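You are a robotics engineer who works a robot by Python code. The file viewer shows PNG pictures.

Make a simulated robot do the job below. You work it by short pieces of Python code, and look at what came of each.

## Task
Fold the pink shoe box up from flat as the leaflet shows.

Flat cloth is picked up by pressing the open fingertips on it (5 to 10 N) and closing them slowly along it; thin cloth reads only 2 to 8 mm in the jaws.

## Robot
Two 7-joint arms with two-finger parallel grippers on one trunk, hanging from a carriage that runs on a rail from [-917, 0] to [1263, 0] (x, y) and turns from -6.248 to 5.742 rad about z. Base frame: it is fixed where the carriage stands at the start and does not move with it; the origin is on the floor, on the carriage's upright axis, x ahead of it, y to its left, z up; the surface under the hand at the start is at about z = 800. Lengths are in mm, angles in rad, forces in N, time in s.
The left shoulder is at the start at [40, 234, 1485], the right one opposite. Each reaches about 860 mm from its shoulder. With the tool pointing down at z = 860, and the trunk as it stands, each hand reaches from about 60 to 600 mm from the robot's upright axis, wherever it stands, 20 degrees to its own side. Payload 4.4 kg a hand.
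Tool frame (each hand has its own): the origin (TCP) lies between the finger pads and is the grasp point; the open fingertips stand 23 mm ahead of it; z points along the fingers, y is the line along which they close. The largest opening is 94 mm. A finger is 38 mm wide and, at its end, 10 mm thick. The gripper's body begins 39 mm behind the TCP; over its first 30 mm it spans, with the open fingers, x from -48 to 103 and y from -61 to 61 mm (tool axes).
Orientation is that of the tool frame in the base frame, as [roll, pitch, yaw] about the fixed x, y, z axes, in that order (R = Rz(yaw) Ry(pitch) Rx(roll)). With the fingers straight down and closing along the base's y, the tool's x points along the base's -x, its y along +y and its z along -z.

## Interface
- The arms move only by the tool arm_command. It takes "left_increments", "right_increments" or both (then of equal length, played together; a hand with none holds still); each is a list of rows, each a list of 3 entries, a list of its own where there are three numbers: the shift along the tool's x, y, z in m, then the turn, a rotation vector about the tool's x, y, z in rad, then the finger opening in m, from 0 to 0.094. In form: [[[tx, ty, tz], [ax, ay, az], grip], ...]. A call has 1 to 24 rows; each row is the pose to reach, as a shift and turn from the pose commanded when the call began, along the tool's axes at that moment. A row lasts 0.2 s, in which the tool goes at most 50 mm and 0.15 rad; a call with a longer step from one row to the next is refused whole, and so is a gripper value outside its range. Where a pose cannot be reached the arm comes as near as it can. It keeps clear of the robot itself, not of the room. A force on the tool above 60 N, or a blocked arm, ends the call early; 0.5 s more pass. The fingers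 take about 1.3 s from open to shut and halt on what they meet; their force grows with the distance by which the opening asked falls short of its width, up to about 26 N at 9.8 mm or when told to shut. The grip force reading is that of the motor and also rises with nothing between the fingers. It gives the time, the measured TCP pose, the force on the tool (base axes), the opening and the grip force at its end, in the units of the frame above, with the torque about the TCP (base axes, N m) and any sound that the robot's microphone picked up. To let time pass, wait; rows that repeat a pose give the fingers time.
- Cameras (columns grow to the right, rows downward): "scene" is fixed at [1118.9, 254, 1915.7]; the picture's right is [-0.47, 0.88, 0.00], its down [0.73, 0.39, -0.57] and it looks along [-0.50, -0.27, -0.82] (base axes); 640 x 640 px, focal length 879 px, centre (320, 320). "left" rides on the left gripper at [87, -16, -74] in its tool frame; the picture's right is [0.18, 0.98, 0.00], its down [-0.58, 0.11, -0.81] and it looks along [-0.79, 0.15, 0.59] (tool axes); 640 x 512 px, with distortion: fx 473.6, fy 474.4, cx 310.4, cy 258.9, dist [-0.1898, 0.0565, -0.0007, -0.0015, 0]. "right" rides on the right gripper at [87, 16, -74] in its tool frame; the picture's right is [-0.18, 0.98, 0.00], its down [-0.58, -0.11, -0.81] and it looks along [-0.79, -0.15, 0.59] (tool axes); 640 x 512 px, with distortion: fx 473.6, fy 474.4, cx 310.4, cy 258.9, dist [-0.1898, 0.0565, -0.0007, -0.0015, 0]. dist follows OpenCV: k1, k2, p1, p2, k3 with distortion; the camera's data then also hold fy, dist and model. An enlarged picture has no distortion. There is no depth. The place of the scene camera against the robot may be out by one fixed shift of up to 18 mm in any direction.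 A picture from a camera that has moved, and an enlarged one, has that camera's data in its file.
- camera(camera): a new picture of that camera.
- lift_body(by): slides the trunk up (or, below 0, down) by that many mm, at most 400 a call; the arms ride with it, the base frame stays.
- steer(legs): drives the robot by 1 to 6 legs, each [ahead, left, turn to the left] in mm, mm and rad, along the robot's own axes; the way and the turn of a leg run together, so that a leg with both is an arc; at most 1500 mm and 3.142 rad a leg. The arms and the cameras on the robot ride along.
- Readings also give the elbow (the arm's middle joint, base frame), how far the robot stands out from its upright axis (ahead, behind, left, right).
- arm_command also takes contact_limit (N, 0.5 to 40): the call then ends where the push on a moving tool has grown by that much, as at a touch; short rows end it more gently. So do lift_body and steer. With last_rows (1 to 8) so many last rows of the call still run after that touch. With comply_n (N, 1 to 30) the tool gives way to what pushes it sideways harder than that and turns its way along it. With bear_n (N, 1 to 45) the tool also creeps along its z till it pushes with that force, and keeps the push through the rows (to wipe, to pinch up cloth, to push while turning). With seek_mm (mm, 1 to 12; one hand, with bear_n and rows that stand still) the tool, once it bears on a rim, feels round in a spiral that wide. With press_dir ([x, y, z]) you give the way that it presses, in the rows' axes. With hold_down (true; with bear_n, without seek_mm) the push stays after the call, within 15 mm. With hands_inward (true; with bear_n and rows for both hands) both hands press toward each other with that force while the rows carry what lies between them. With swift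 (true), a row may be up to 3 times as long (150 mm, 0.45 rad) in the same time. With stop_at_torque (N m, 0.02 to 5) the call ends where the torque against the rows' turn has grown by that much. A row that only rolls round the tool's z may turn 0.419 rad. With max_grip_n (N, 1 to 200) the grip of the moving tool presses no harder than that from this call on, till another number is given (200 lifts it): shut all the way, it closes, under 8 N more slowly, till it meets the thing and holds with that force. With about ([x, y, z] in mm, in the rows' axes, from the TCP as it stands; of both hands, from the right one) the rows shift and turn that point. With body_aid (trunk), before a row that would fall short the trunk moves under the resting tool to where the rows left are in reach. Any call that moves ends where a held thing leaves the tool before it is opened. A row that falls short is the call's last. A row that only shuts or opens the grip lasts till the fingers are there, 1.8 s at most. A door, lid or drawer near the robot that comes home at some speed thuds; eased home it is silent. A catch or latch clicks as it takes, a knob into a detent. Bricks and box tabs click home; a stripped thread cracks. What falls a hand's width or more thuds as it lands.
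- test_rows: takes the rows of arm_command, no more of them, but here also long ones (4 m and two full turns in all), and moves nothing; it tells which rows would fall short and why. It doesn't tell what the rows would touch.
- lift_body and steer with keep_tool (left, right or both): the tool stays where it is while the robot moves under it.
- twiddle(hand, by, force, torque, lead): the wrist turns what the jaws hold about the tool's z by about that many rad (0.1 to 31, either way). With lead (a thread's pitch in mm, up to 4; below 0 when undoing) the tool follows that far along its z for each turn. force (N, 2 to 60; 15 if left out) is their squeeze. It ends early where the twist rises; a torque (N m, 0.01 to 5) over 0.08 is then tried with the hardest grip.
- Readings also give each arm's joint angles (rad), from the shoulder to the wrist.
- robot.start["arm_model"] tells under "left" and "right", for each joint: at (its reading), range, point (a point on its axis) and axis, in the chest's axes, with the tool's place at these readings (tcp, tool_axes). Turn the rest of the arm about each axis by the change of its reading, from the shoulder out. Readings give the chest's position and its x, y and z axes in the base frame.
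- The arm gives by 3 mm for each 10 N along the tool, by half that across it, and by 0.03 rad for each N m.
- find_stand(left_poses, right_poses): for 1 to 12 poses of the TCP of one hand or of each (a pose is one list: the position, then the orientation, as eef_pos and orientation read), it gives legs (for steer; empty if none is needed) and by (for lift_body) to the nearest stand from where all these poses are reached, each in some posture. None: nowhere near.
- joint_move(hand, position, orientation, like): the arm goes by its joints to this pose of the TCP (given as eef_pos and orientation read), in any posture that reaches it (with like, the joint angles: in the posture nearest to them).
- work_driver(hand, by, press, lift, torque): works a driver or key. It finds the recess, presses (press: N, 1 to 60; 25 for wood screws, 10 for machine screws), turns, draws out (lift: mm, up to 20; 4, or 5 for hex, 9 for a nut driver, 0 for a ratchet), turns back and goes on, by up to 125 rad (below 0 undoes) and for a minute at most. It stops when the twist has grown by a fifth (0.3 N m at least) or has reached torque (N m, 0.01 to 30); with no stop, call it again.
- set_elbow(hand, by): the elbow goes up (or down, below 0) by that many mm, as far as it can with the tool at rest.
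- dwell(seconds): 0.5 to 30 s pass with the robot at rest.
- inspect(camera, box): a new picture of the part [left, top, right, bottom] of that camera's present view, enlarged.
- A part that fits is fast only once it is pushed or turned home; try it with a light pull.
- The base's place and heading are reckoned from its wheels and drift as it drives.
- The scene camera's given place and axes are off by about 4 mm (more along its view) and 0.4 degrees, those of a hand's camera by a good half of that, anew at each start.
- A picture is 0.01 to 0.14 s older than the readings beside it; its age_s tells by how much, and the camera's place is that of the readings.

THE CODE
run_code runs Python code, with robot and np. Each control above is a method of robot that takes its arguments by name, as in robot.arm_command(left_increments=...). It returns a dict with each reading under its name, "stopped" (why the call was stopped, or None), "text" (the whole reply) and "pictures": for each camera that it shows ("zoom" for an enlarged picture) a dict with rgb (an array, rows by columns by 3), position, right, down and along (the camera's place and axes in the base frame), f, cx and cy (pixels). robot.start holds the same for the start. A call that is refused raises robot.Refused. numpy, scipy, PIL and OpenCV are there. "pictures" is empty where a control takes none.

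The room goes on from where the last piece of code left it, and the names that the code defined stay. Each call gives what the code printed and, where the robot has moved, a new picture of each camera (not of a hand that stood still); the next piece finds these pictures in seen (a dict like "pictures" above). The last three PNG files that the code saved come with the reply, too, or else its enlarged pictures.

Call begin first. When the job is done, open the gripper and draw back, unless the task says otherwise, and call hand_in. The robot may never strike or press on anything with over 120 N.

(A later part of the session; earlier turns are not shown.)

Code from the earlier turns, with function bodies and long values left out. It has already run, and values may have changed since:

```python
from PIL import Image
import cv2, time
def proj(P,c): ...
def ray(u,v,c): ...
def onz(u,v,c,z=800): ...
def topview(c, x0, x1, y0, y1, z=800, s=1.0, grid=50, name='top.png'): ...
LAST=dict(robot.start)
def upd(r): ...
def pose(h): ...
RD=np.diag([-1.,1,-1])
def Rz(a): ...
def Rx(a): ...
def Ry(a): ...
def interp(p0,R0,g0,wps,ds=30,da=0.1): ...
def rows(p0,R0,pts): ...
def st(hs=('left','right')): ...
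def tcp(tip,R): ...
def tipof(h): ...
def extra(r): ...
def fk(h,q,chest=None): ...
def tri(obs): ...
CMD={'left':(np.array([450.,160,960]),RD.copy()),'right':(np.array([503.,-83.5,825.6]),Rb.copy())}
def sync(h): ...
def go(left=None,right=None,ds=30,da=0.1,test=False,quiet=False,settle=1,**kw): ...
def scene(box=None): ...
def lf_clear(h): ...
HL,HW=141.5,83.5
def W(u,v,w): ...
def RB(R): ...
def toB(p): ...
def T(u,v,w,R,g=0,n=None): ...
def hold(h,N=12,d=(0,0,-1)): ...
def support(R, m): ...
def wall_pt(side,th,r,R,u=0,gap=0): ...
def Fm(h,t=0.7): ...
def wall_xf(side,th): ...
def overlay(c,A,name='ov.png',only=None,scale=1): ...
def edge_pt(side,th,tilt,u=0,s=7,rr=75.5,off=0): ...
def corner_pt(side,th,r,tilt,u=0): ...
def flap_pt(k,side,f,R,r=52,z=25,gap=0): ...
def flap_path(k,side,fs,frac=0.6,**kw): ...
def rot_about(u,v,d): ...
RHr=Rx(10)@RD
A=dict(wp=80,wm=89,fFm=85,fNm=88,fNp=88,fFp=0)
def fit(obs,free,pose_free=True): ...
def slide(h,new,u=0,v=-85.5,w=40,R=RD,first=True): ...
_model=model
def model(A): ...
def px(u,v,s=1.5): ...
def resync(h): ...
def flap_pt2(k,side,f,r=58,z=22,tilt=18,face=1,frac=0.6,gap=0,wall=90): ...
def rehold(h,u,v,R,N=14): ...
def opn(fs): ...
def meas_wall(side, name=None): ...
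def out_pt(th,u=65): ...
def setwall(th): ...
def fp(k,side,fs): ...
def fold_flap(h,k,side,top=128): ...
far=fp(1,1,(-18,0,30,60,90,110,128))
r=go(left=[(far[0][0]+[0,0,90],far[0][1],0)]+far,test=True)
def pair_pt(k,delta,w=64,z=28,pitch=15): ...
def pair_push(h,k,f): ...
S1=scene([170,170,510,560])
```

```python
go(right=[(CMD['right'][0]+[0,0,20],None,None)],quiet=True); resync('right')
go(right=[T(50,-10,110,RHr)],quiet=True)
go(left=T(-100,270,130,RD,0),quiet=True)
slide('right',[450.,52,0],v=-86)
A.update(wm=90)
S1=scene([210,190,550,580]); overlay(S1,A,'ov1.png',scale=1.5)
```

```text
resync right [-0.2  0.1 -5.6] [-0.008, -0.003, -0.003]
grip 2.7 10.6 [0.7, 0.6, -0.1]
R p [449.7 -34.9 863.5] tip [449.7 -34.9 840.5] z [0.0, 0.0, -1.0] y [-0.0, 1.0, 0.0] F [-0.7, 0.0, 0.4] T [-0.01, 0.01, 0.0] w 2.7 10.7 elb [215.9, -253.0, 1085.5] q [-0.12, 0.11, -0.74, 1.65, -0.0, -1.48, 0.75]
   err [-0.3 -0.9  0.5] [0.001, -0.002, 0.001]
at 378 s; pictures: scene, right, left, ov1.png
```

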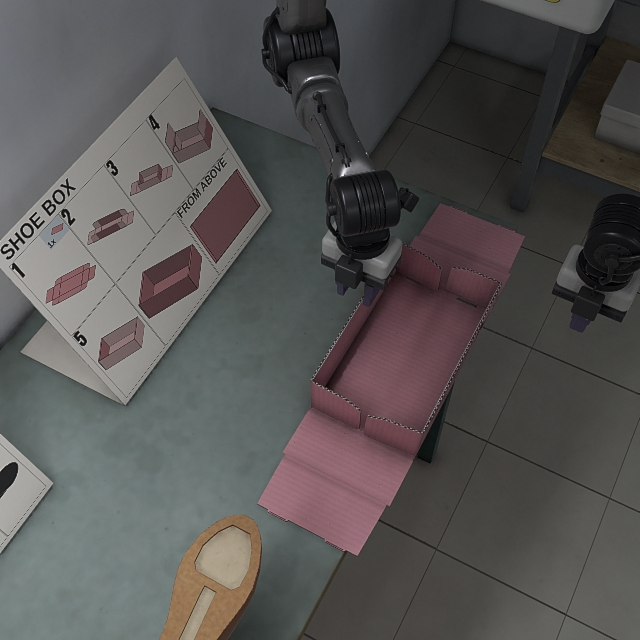

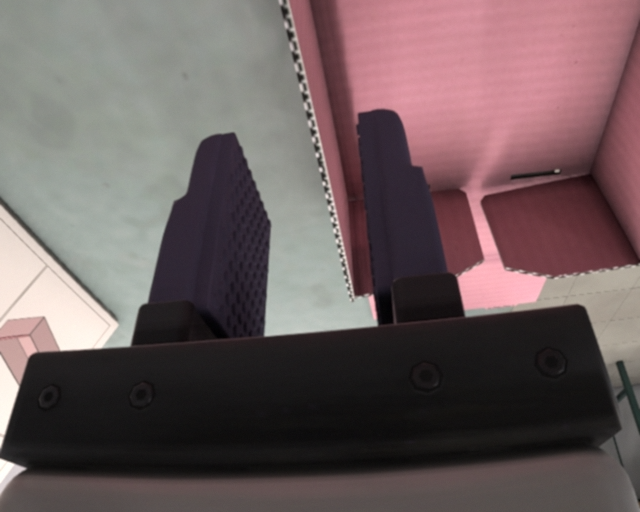

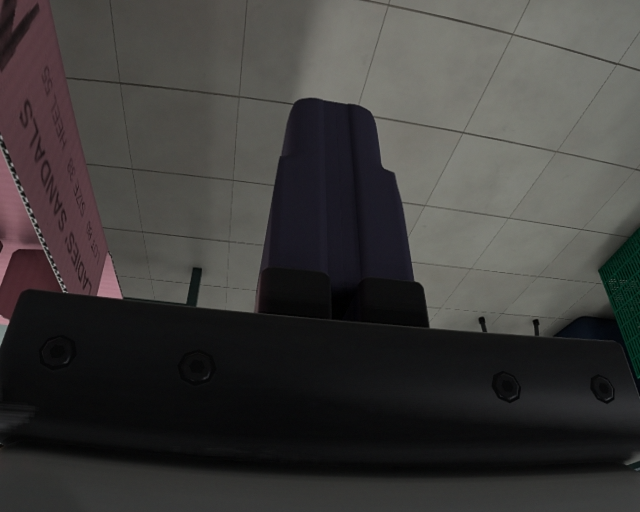

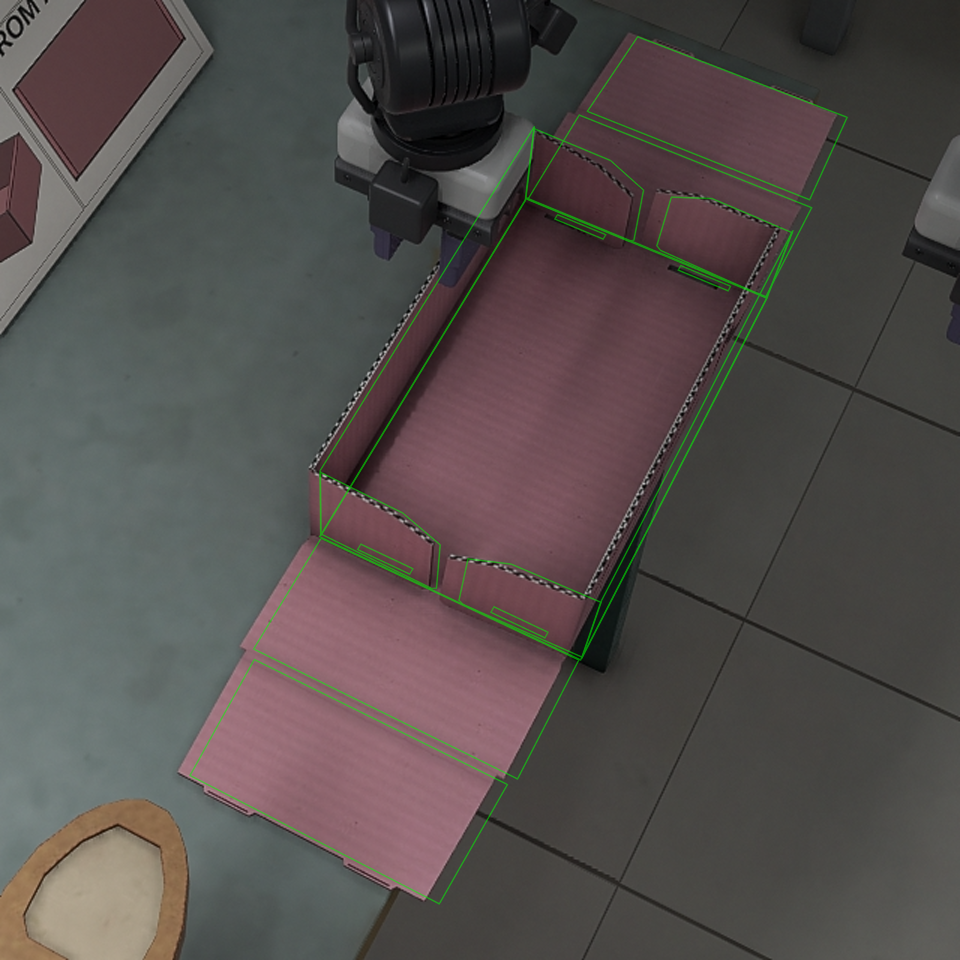

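```python
fit([(p,i,px(*uv),S1) for p,i,uv in [('iF',2,(178,772)),('iF',1,(426,899)),('eF',2,(240,647)),('eF',1,(505,776)),('iN',2,(627,34)),('iN',1,(836,114)),('wm',1,(312,468)),('wp',1,(586,597)),('wp',2,(779,229)),('fFm',3,(433,544)),('fNm',3,(633,196)),('fNp',3,(657,192)),('fFp',3,(451,557))]],['wp','wm','fFm','fNm','fNp','fFp'])
go(right=[T(10,-5,120,RHr,0),(None,None,None,3),T(10,-5,7,RHr)],quiet=True)
hold('right',15)
RE=Rx(-75)@RD
def end_pt(k,a,r=60,dv=0,R=None):
    R=RE if R is None else R
    t=np.radians(a); C=np.array([k*(HL+r*np.cos(t)+1.1*np.sin(t)),82.5,1+r*np.sin(t)-1.1*np.cos(t)])
    c=C+np.array([k*18.3,0,-13.5])+16*R[:,2]+[0,dv,0]
    return T(*c,R)
for k in (-1,1):
    a0=end_pt(k,-10,dv=35)
    go(left=[(a0[0]+[0,20,130],a0[1],0),a0]+[end_pt(k,a) for a in (-10,0,30,60,90)],test=True)
print(end_pt(-1,-10)[0]+23*RE[:,2])
```

```text
BX [451.7  45.    0. ] {'wp': 88.0, 'wm': 92.5, 'fFm': 90.4, 'fNm': 92.3, 'fNp': 88.7, 'fFp': 86.1} res mm [0.5 0.6 0.9 0.5 0.2 0.4 1.  0.5 1.2 0.4 0.4 1.1 0.8]
R p [464.5  33.8 825.2] tip [464.5  37.8 802.6] z [0.0, 0.17, -0.98] y [0.0, 0.98, 0.17] F [-2.9, -0.8, 14.5] T [-0.05, 0.04, -0.02] w 0.0 20.4 elb [237.1, -205.7, 1084.0] q [-0.07, -0.02, -0.73, 1.4, 0.08, -1.24, 0.71]
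   err [ 2.8 -2.2  0. ] [0.001, -0.0, -0.003]
every row is in reach
left hand would fall short: row 13, 14, 15, 16, 17, 18, 19, 20, 21 (row 13: the arm is stretched; short by 21.0 mm and 0.0 rad; another posture of the arm reaches the last pose; with body_aid the robot looks for a place from which the rows are in reach)
[233.  112.  771.9]
at 381 s; pictures: scene, right
```

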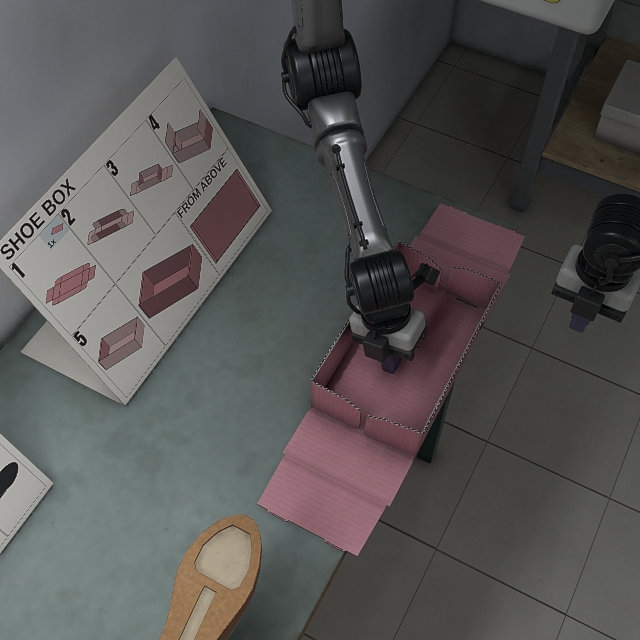

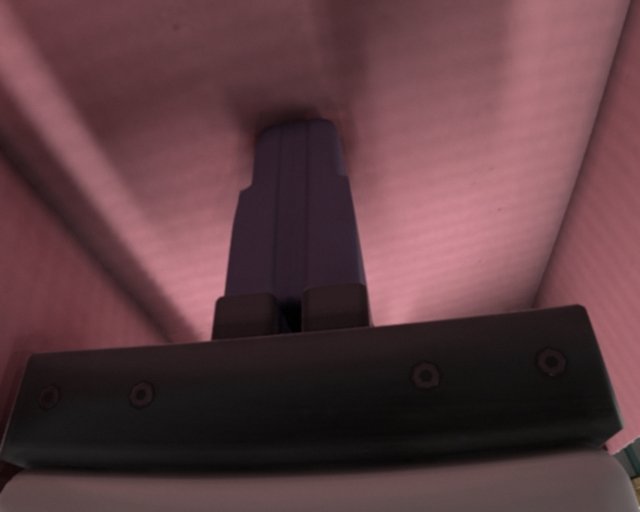

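```python
a0=end_pt(-1,-8,dv=35)
go(left=[(a0[0]+[0,20,130],a0[1],0),a0],quiet=True,ds=25)
r=go(left=[end_pt(-1,-8)],ds=5,contact_limit=3)
if not r['stopped']:
    r=go(left=[end_pt(-1,a) for a in range(-4,46,7)],ds=8,contact_limit=7)
A.update(eN=45)
S1=scene([330,140,590,400]); overlay(S1,A,'ov1.png',scale=1.2)
```

```text
L p [234.  133.5 780.1] tip [233.9 111.3 774.2] z [-0.0, -0.97, -0.26] y [-0.0, 0.26, -0.97] F [0.0, -0.8, 0.2] T [-0.04, -0.02, -0.01] w 0.0 17.8 elb [271.1, 403.8, 1127.2] q [0.11, 0.55, -1.83, 1.03, 0.28, 0.86, 1.42]
   err [ 1.4 -0.7  0.2] [-0.002, 0.003, -0.002]
L p [249.5 133.1 830.1] tip [249.4 110.9 824.1] z [-0.0, -0.97, -0.26] y [-0.0, 0.26, -0.97] F [-1.9, -0.1, -2.0] T [0.02, 0.03, -0.03] w 0.0 17.9 elb [278.0, 449.5, 1155.7] q [0.17, 0.69, -1.82, 1.32, 0.28, 0.71, 1.41]
   err [ 0.8 -1.1 -0.9] [0.0, 0.004, -0.004]
at 391 s; pictures: scene, left, ov1.png
```

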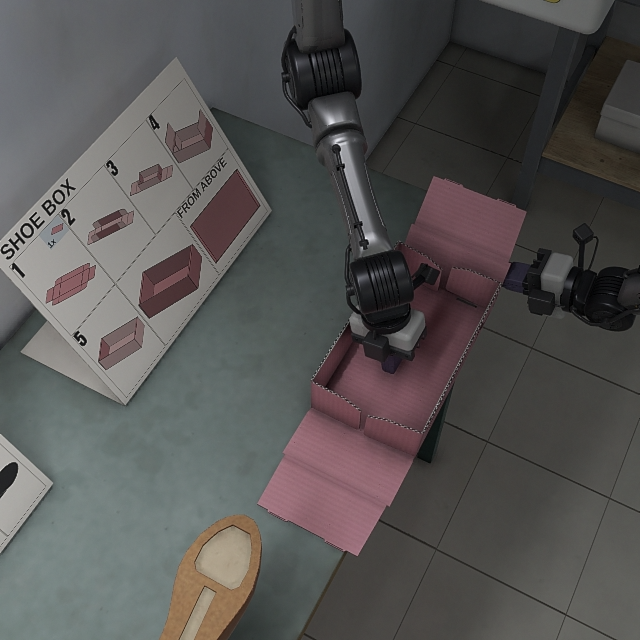

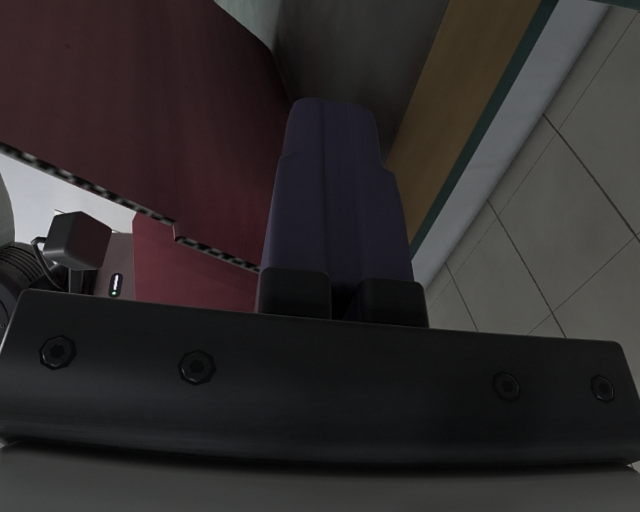

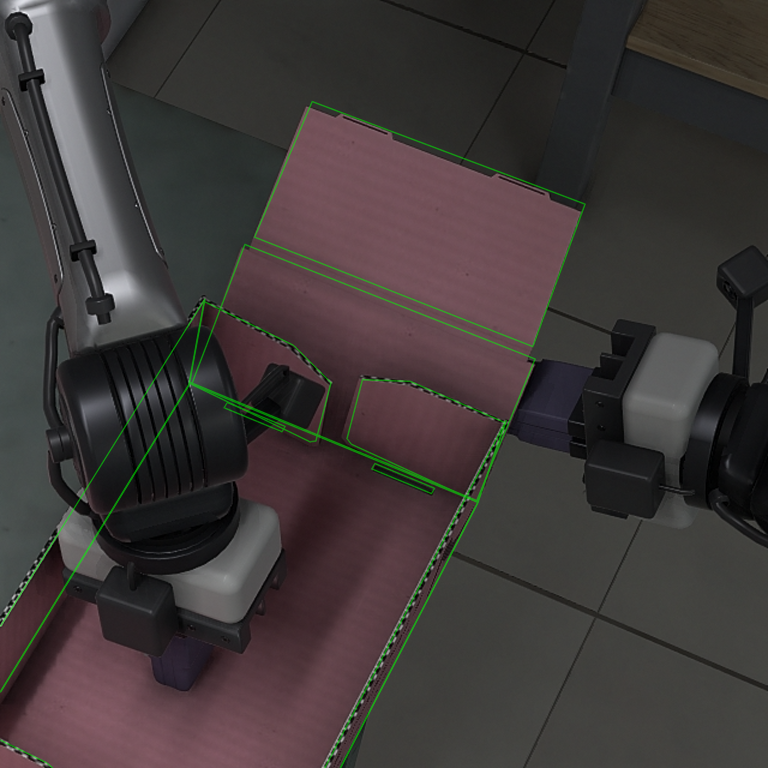

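```python
r=go(left=[end_pt(-1,a) for a in (52,59,66,73,79,84)],ds=8,contact_limit=5)
for a in (87,90,92):
    if r['stopped']: break
    r=go(left=[end_pt(-1,a)],ds=2,contact_limit=3,quiet=True); F=Fm('left'); print(a,F,toB(tipof('left')))
    if F[0]<-5: break
A.update(eN=90)
S1=scene([330,140,590,400]); overlay(S1,A,'ov1.png',scale=1.2)
```

```text
L p [283.8 134.2 848. ] tip [283.7 112.  842.1] z [-0.0, -0.97, -0.26] y [-0.0, 0.26, -0.97] F [-5.9, 1.4, -1.0] T [0.04, -0.03, -0.01] w 0.0 18.1 elb [299.3, 459.0, 1168.3] q [0.24, 0.73, -1.83, 1.41, 0.27, 0.67, 1.47]
   err [-0.7 -0.  -0.9] [-0.002, 0.004, -0.004]
  >> stopped in row 3 (left hand): the force on the tool changed by as much as was asked; the commanded pose now lies on the row's line, as far along as the tool got ["stopped in row 3 (left hand): the force on the tool changed by as much as was asked; the commanded pose now lies on the row's line, as far along as the tool got"]
87 [-0.6 -0.7  0.2] [-167.5   68.4   43.3]
at 395 s; pictures: scene, left, ov1.png
```

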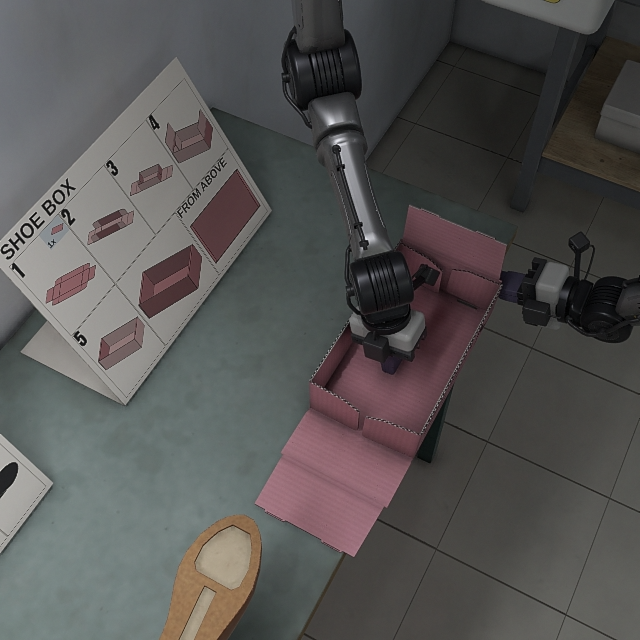

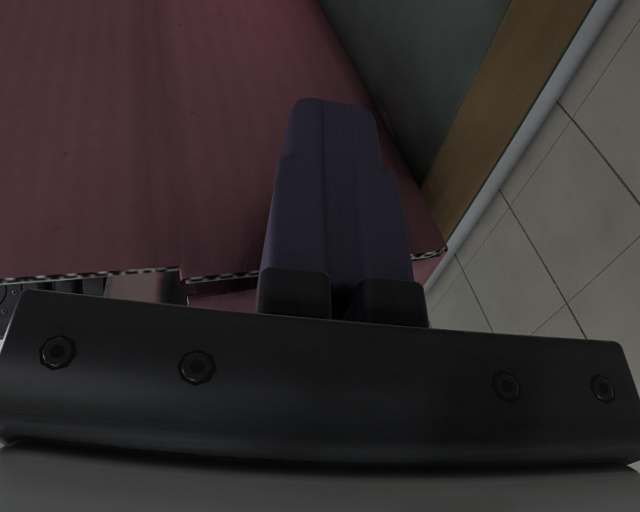

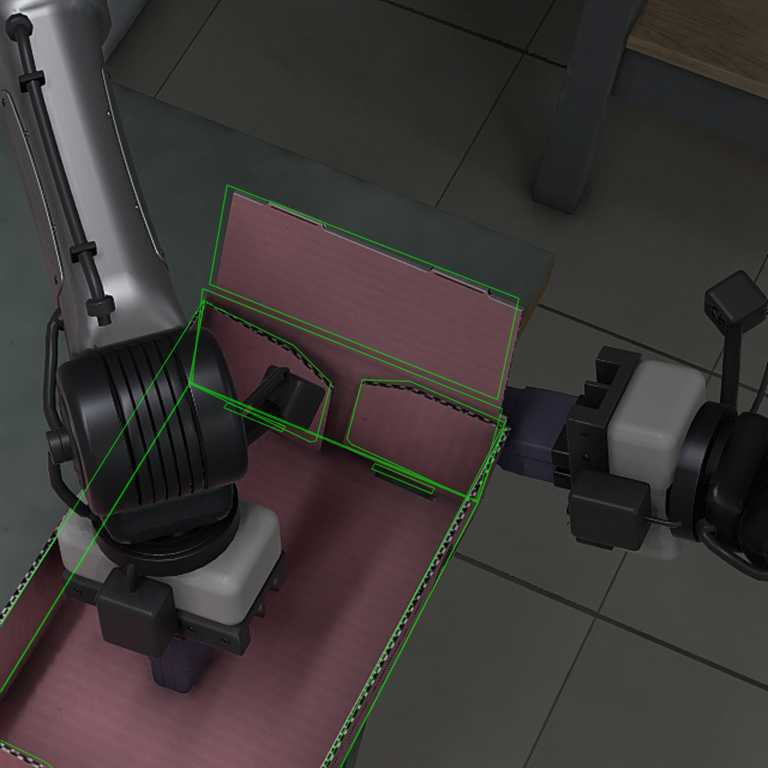

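```python
rot_about(10,-5,-0.8)
go(left=[end_pt(-1,a) for a in (78,70,62,54,46,40)]+[end_pt(-1,40,dv=40)],ds=10,quiet=True)
go(left=[(CMD['left'][0]+[60,40,70],None,0)],quiet=True)
A.update(eN=52)
S1=scene([210,160,560,580]); overlay(S1,A,'ov1.png',scale=1.5)
```

```text
at 399 s; pictures: scene, left, ov1.png
```

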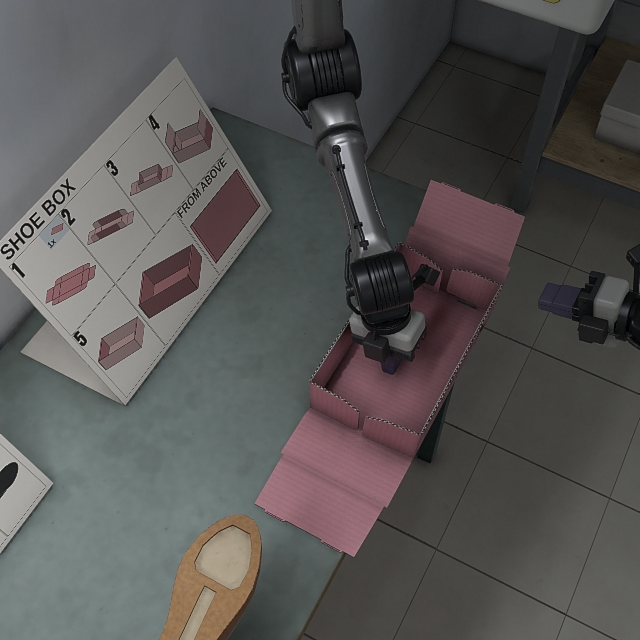

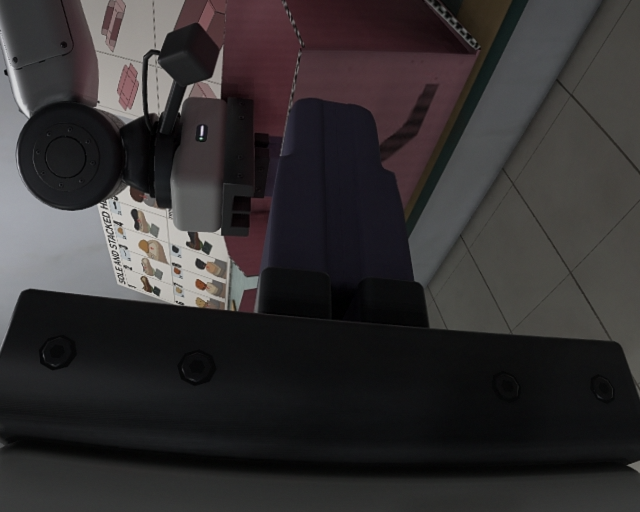

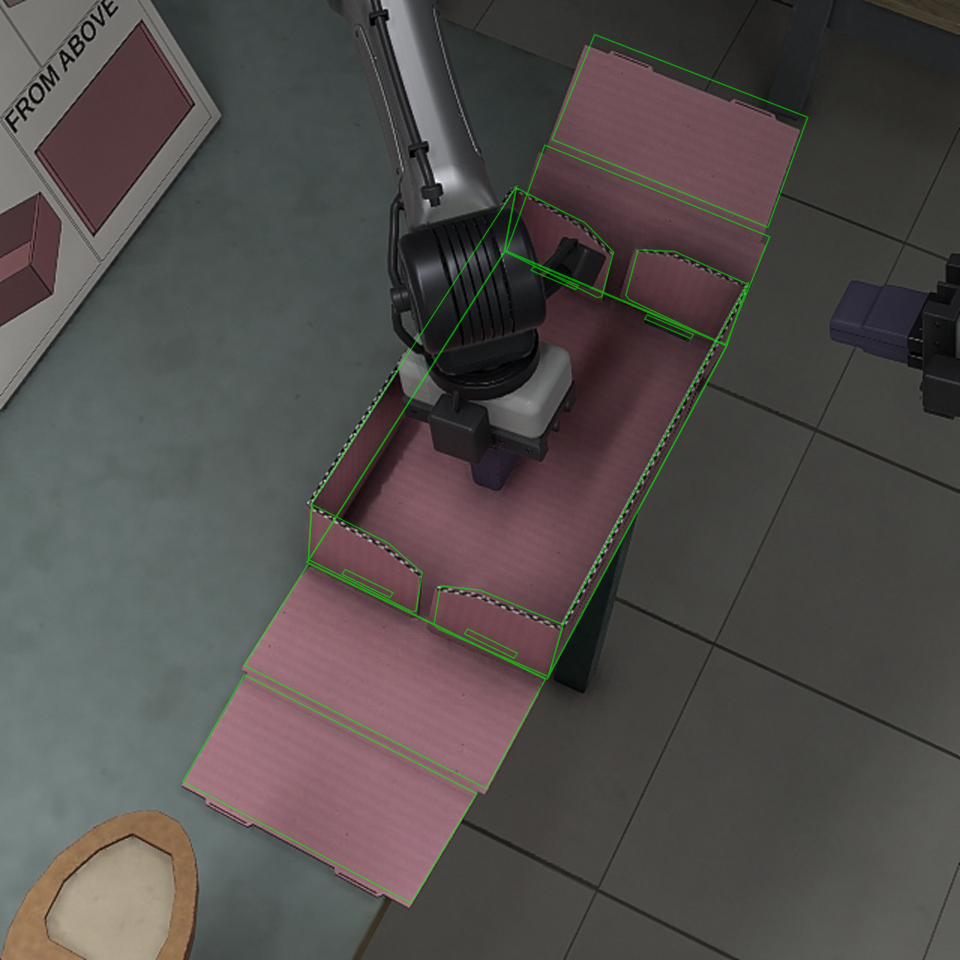

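```python
go(right=[(CMD['right'][0]+[0,0,20],None,None)],quiet=True); resync('right')
go(right=[(CMD['right'][0]+[0,0,130],None,None)],left=[([420,230,1000],Rx(-50)@RD,0)],quiet=True)
def lift(by):
    z0={h:pose(h)[0][2] for h in CMD}
    r=upd(robot.lift_body(by=by)); extra(r)
    for h in CMD: CMD[h]=(CMD[h][0]+[0,0,by],CMD[h][1])
    st(); print(LAST['chest position'])
lift(-110)
resync('right'); resync('left')
go(right=[T(20,-5,30,RHr,0),T(20,-5,7,RHr)],quiet=True)
hold('right',15); print(lf_clear('right'))
a0=end_pt(1,-8,dv=35)
go(left=[(a0[0]+[0,20,100],a0[1],0),a0]+[end_pt(1,a) for a in (-8,0,30,60,90)],test=True)
```

```text
resync right [ 2.2 -1.1 -6.4] [0.001, 0.002, -0.002]
L p [420.8 229.4 887.2] tip [420.7 211.8 872.4] z [-0.0, -0.77, -0.64] y [0.0, 0.64, -0.77] F [0.0, -0.8, 0.0] T [0.01, 0.0, 0.02] w 0.0 17.8 elb [394.7, 560.2, 1244.0] q [1.09, 1.1, -2.33, 2.04, 0.03, 0.12, 2.03]
R p [463.5  34.8 860.5] tip [463.5  38.8 837.9] z [-0.0, 0.17, -0.98] y [0.0, 0.98, 0.17] F [0.6, -1.0, 0.7] T [0.01, -0.02, 0.02] w 0.0 20.3 elb [221.7, -213.6, 976.4] q [-0.1, -0.0, -0.74, 1.87, 0.06, -1.68, 0.75]
[197.6, 0.4, 1350.7]
resync right [ 0.3 -0.9  1.5] [0.001, 0.001, -0.001]
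resync left [ 0.6 -0.8 -2.9] [0.0, -0.001, -0.005]
R p [472.8  34.6 826.4] tip [472.8  38.6 803.8] z [0.0, 0.17, -0.98] y [0.01, 0.98, 0.17] F [-2.3, -2.7, 14.5] T [-0.11, 0.01, 0.02] w 0.0 20.6 elb [227.0, -211.9, 975.9] q [-0.09, -0.0, -0.73, 1.76, 0.07, -1.58, 0.74]
   err [ 1.1 -1.3  0. ] [0.001, 0.002, 0.002]
[156, 156, 319]
every row is in reach
at 407 s; pictures: scene, right, left
```

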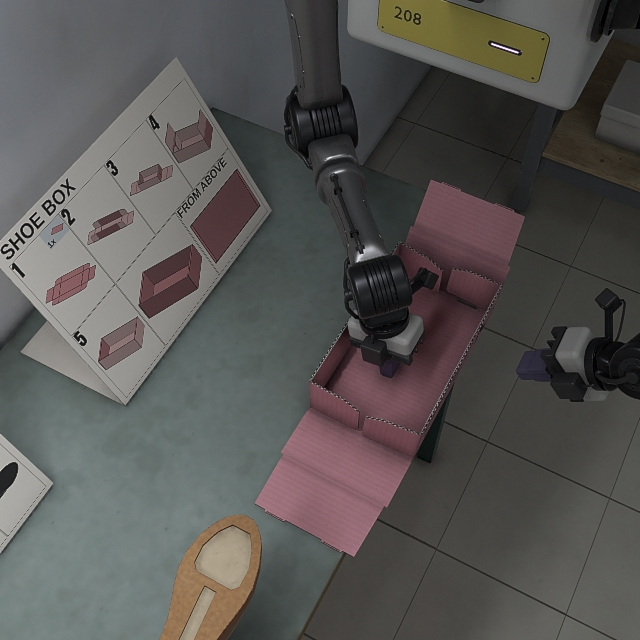

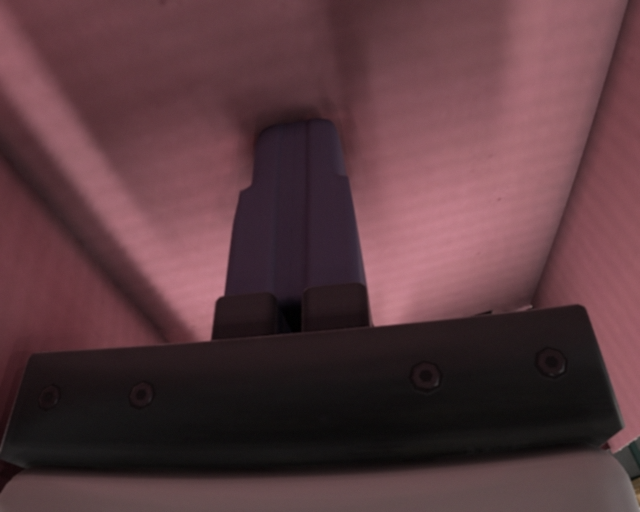

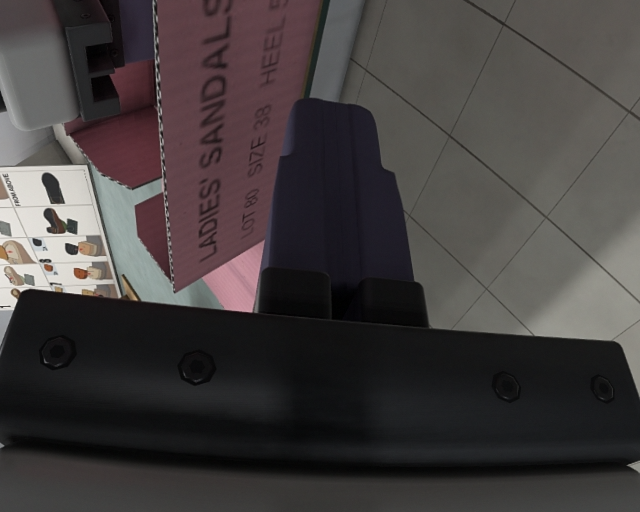

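```python
go(left=[(a0[0]+[0,20,100],a0[1],0),a0],quiet=True,ds=25)
r=go(left=[end_pt(1,-8,dv=3)],ds=5,contact_limit=3)
if not r['stopped']:
    r=go(left=[end_pt(1,a,dv=3-min(max(a-15,0)/5,6)) for a in range(-4,81,7)],ds=8,contact_limit=7)
for a in (84,87,90,92,94):
    if r['stopped']: break
    r=go(left=[end_pt(1,a,dv=-3)],ds=2,contact_limit=3,quiet=True); F=Fm('left'); print(a,F,toB(tipof('left')))
    if F[0]>4.5: break
A.update(eF=90,eN=58)
S1=scene([240,290,500,550]); overlay(S1,A,'ov1.png',scale=1.2)
```

```text
L p [673.1 134.8 779.8] tip [672.7 112.6 773.9] z [-0.02, -0.97, -0.25] y [-0.0, 0.25, -0.97] F [0.1, -0.2, -0.2] T [0.0, -0.02, -0.03] w 0.0 18.0 elb [490.6, 328.3, 1085.4] q [0.8, 0.32, -2.0, 0.56, 0.25, 1.17, 2.19]
   err [ 1.   0.4 -0.1] [-0.005, 0.006, -0.003]
  >> stopped in row 9 (left hand): the force on the tool changed by as much as was asked; the commanded pose now lies on the row's line, as far along as the tool got ["stopped in row 9 (left hand): the force on the tool changed by as much as was asked; the commanded pose now lies on the row's line, as far along as the tool got"]
L p [659.8 131.7 831.1] tip [659.4 109.5 825.2] z [-0.02, -0.97, -0.26] y [-0.0, 0.26, -0.97] F [0.7, 2.3, -1.9] T [-0.01, 0.0, 0.0] w 0.0 18.5 elb [504.0, 395.5, 1134.2] q [0.94, 0.51, -2.05, 1.02, 0.28, 0.94, 2.15]
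   err [1.9 2.5 2.4] [-0.003, 0.006, -0.003]
at 416 s; pictures: scene, left, ov1.png
```

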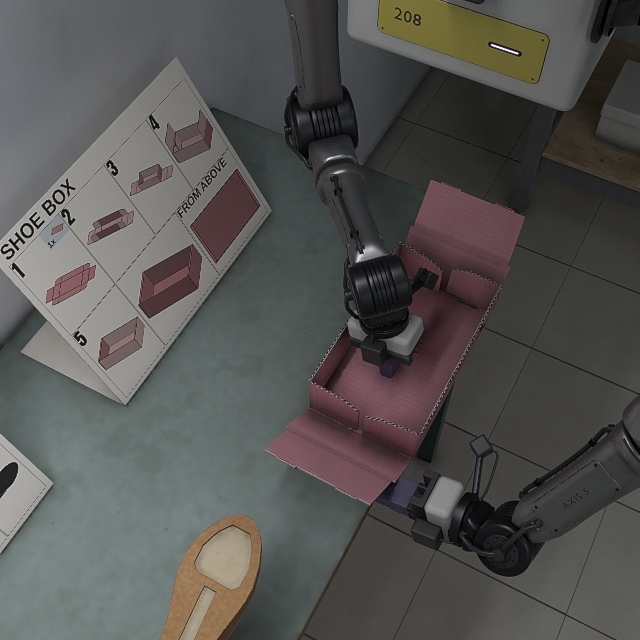

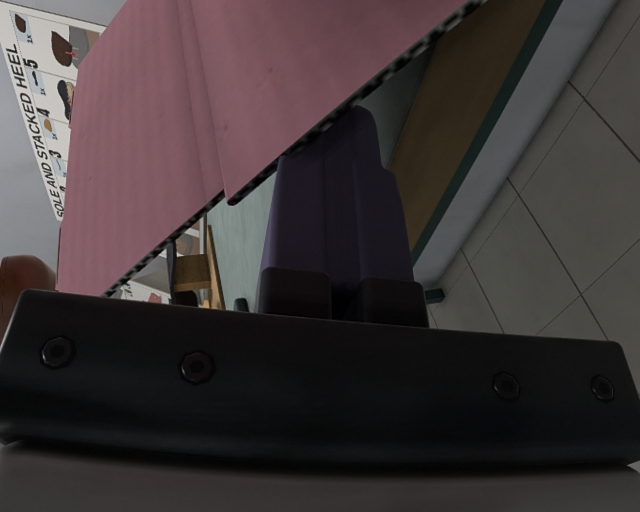

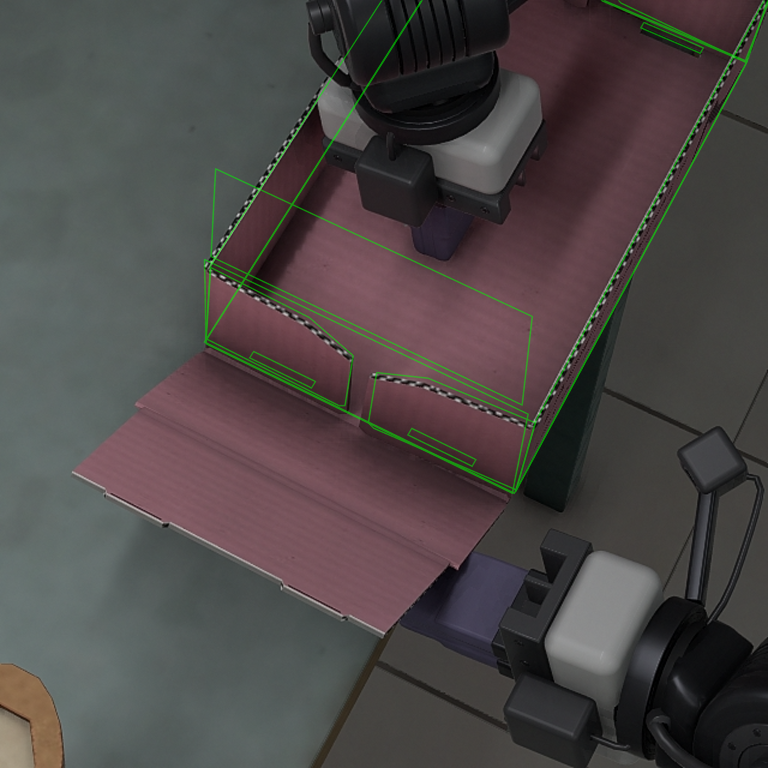

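```python
sync('left')
r=go(left=[end_pt(1,a,dv=2) for a in (44,50,57,64,71,78)],ds=8,contact_limit=7)
for a in (83,87,90,92,94):
    if r['stopped']: break
    r=go(left=[end_pt(1,a,dv=2)],ds=2,contact_limit=4,quiet=True); F=Fm('left'); print(a,F,toB(tipof('left')))
    if F[0]>4.5: break
S1=scene([240,290,500,550]); overlay(S1,A,'ov1.png',scale=1.2)
```

```text
L p [626.1 132.3 847.9] tip [625.9 110.1 842. ] z [-0.01, -0.97, -0.26] y [0.01, 0.26, -0.97] F [4.4, 1.3, 1.3] T [0.01, 0.02, -0.02] w 0.0 17.5 elb [490.8, 430.2, 1150.7] q [0.95, 0.62, -2.04, 1.24, 0.28, 0.82, 2.1]
   err [-0.3 -1.8  0.1] [-0.003, -0.006, 0.005]
83 [2.4 1.  1.2] [169.   67.8  43.3]
87 [ 2.7 -0.1 -0.1] [163.9  67.6  42.3]
90 [ 2.7 -0.1  1.1] [161.7  68.6  40.6]
  >> stopped in row 3 (left hand): the force on the tool changed by as much as was asked; the commanded pose now lies on the row's line, as far along as the tool got ["stopped in row 3 (left hand): the force on the tool changed by as much as was asked; the commanded pose now lies on the row's line, as far along as the tool got"]
92 [0.8 0.  0.1] [161.4  69.   40.6]
at 425 s; pictures: scene, left, ov1.png
```

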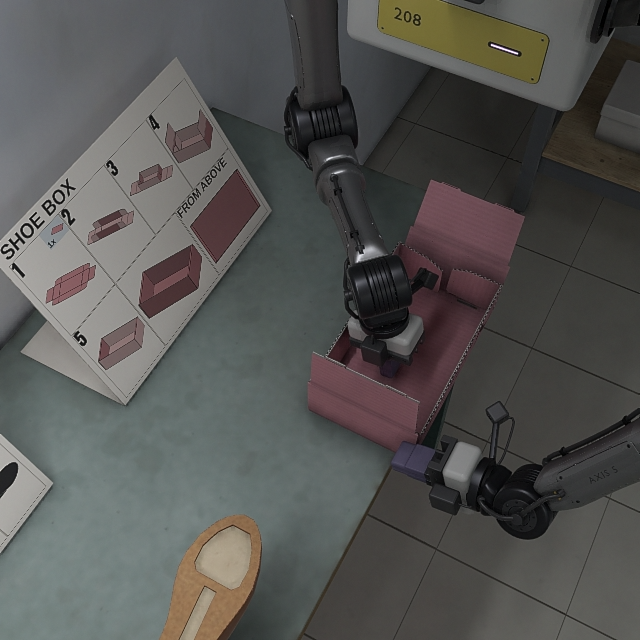

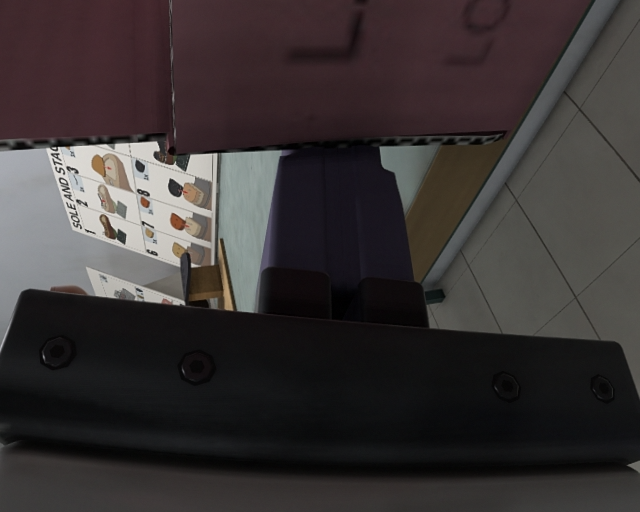

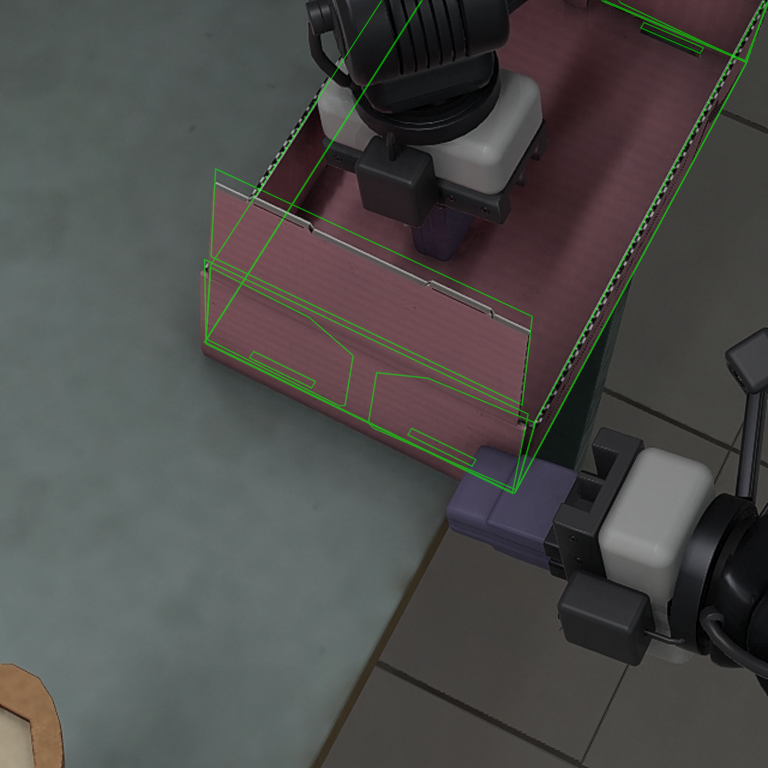

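```python
go(left=[end_pt(1,a,dv=2) for a in (82,74,66,58,50,42)]+[end_pt(1,40,dv=45)],ds=10,quiet=True)
go(left=[([560,240,960],Rx(-30)@RD,0)],quiet=True)
go(right=[(CMD['right'][0]+[0,0,20],None,None)],quiet=True); resync('right')
go(right=[T(20,-10,110,RHr)],quiet=True)
lift(60)
slide('right',[440.,-20,0],v=-83.5)
go(right=[([400,-190,980],RD,0)],quiet=True)
A.update(eF=58,eN=58)
S1=scene([170,130,520,540]); overlay(S1,A,'ov1.png',scale=1.5)
Image.fromarray(cv2.resize(S1['rgb'],None,fx=1.5,fy=1.5,interpolation=cv2.INTER_CUBIC)).save('a.png')
```

```text
>> None ['left hand out of reach, approached as far as the arm can: row 7 (row 7: joint 3, 7 at its end (1 is at the shoulder); short by 11.0 mm and 0.052 rad)']
resync right [ 1.4  0.2 -6.5] [0.001, 0.002, 0.002]
L p [576.8 230.2 992.5] tip [576.9 215.9 974.5] z [0.01, -0.62, -0.78] y [-0.0, 0.78, -0.62] F [0.8, -0.2, 0.6] T [0.01, 0.03, -0.02] w 0.0 17.6 elb [494.4, 508.6, 1384.6] q [1.58, 0.86, -2.56, 1.92, -0.57, 0.17, 3.02]
R p [470.7  31.2 991.7] tip [470.8  35.1 969. ] z [0.0, 0.17, -0.99] y [0.01, 0.99, 0.17] F [-0.4, 0.9, -0.4] T [0.03, -0.02, 0.0] w 0.0 20.0 elb [236.7, -198.8, 1034.2] q [-0.06, -0.04, -0.74, 2.05, 0.06, -1.92, 0.77]
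[197.7, -0.6, 1408.1]
grip 2.8 10.5 [-0.2, 0.5, 0.3]
R p [ 440.2 -103.5  865.2] tip [ 440.4 -103.4  842.2] z [0.01, 0.0, -1.0] y [0.0, 1.0, 0.0] F [0.2, -0.8, 0.0] T [0.05, -0.02, -0.02] w 2.8 10.3 elb [190.1, -313.2, 1045.6] q [-0.2, 0.26, -0.66, 1.93, 0.08, -1.6, 0.71]
   err [0.2 0.  2.2] [0.004, -0.007, -0.002]
at 447 s; pictures: scene, right, left, ov1.png, a.png
```

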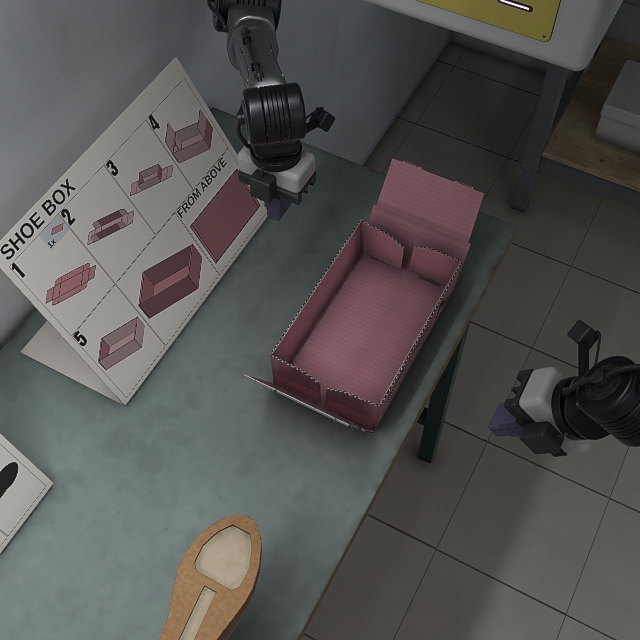

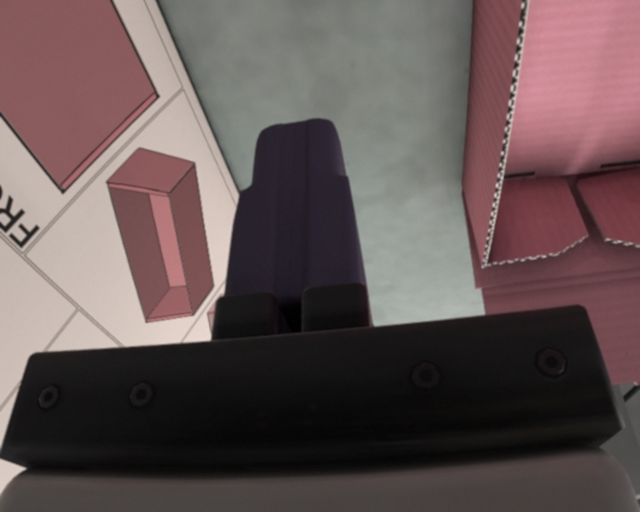

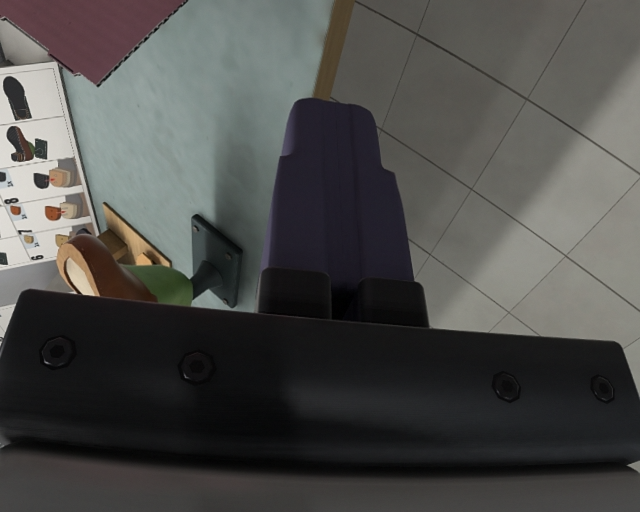

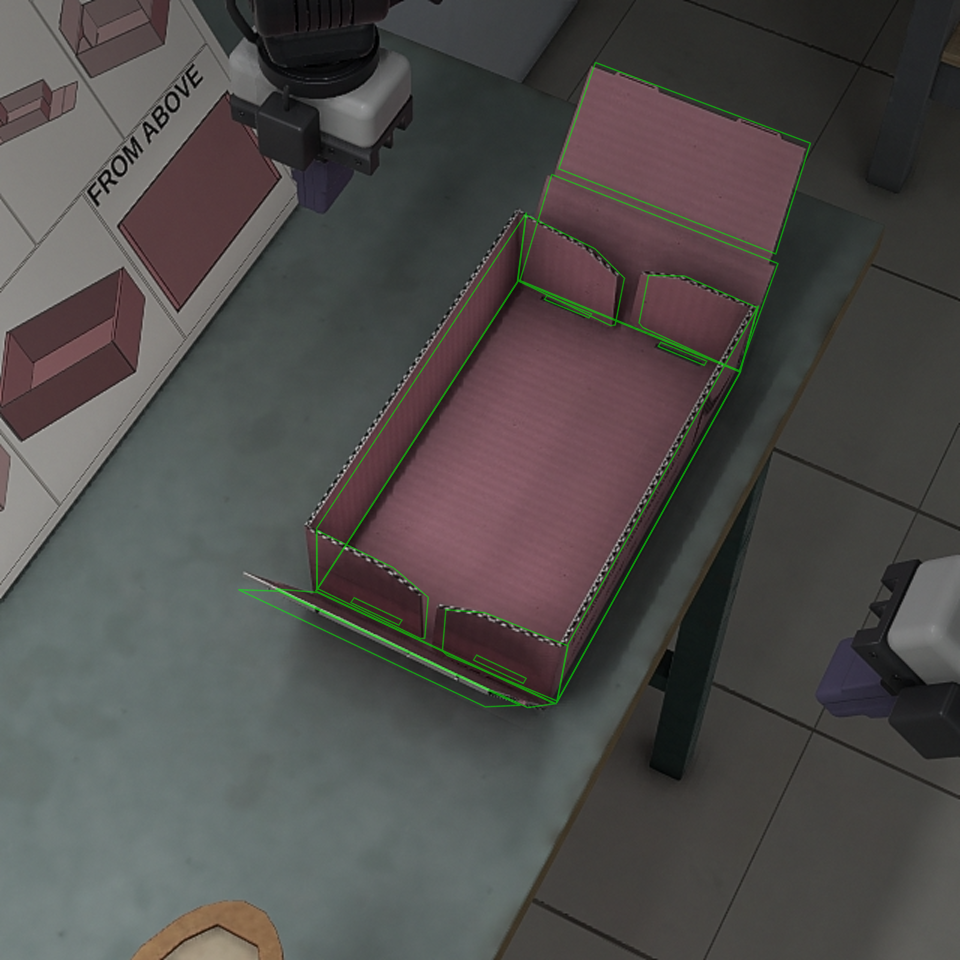

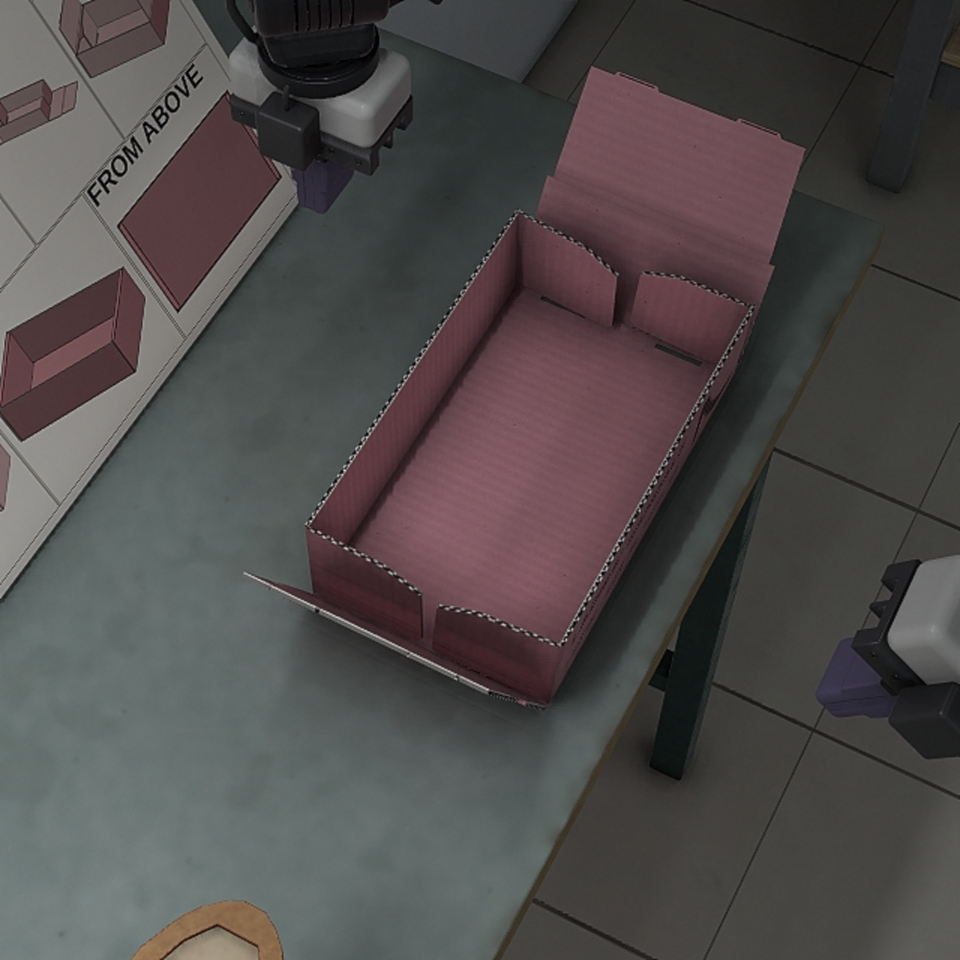

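```python
UE,LE,LS,LI=143.5,76.,7.5,77.
def model(A):
    P=_model(A); U=np.array([1.,0,0]);V=np.array([0,1.,0]);Z=np.array([0,0,1.])
    for k,kn in((1,'F'),(-1,'N')):
        a=np.radians(A.get('e'+kn,0)); b=a+np.radians(A.get('s'+kn,0)); c=b+np.radians(A.get('i'+kn,0))
        D=lambda x:k*U*np.cos(x)+Z*np.sin(x)
        o=k*UE*U+Z; o1=o+LE*D(a); om=o1+2.5*D(b); o2=o1+LS*D(b); o3=o2+LI*D(c)
        P['e'+kn]=np.array([o+82.5*V,om+82.5*V,om-82.5*V,o-82.5*V]); P['i'+kn]=np.array([o2+79*V,o3+76*V,o3-76*V,o2-79*V])
    return P
fit([(p,i,px(*uv),S1) for p,i,uv in [('iF',2,(244,574)),('iN',2,(591,67)),('iN',1,(805,148)),('eN',2,(546,177)),('eN',1,(774,265)),('wm',1,(308,525)),('wm',2,(519,211)),('wp',1,(562,645)),('wp',2,(753,307)),('fFm',3,(420,593)),('fNm',3,(618,274)),('fNp',3,(642,273)),('fFp',3,(440,606)),('slotN1',0,(656,347)),('slotN1',3,(699,365))]],['wp','wm','fFm','fNm','fNp','fFp','eF','eN'])
r=upd(robot.set_elbow(hand='left',by=-200)); extra(r); st(['left'])
sync('left'); resync('left'); resync('right')
```

```text
BX [441.6 -21.6  -0.1] {'wp': 89.1, 'wm': 90.0, 'fFm': 90.4, 'fNm': 92.4, 'fNp': 87.3, 'fFp': 88.2, 'eN': 60.0, 'eF': 62.2} res mm [1.  1.1 0.6 1.  0.5 0.9 0.5 0.9 0.9 0.2 0.1 1.7 1.1 0.7 1.2]
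  >> None ['left hand out of reach, approached as far as the arm can: row 1']
L p [576.9 231.1 993.4] tip [577.  216.8 975.4] z [0.01, -0.62, -0.78] y [-0.0, 0.78, -0.62] F [0.5, -0.5, 0.5] T [0.0, 0.0, 0.04] w 0.0 17.9 elb [494.4, 508.6, 1384.6] q [1.57, 0.86, -2.56, 1.92, -0.57, 0.17, 3.02]
resync left [0. 0. 0.] [0.0, 0.0, 0.0]
resync right [ 0.1  1.2 -1. ] [0.003, -0.007, -0.002]
at 448 s; pictures: scene
```

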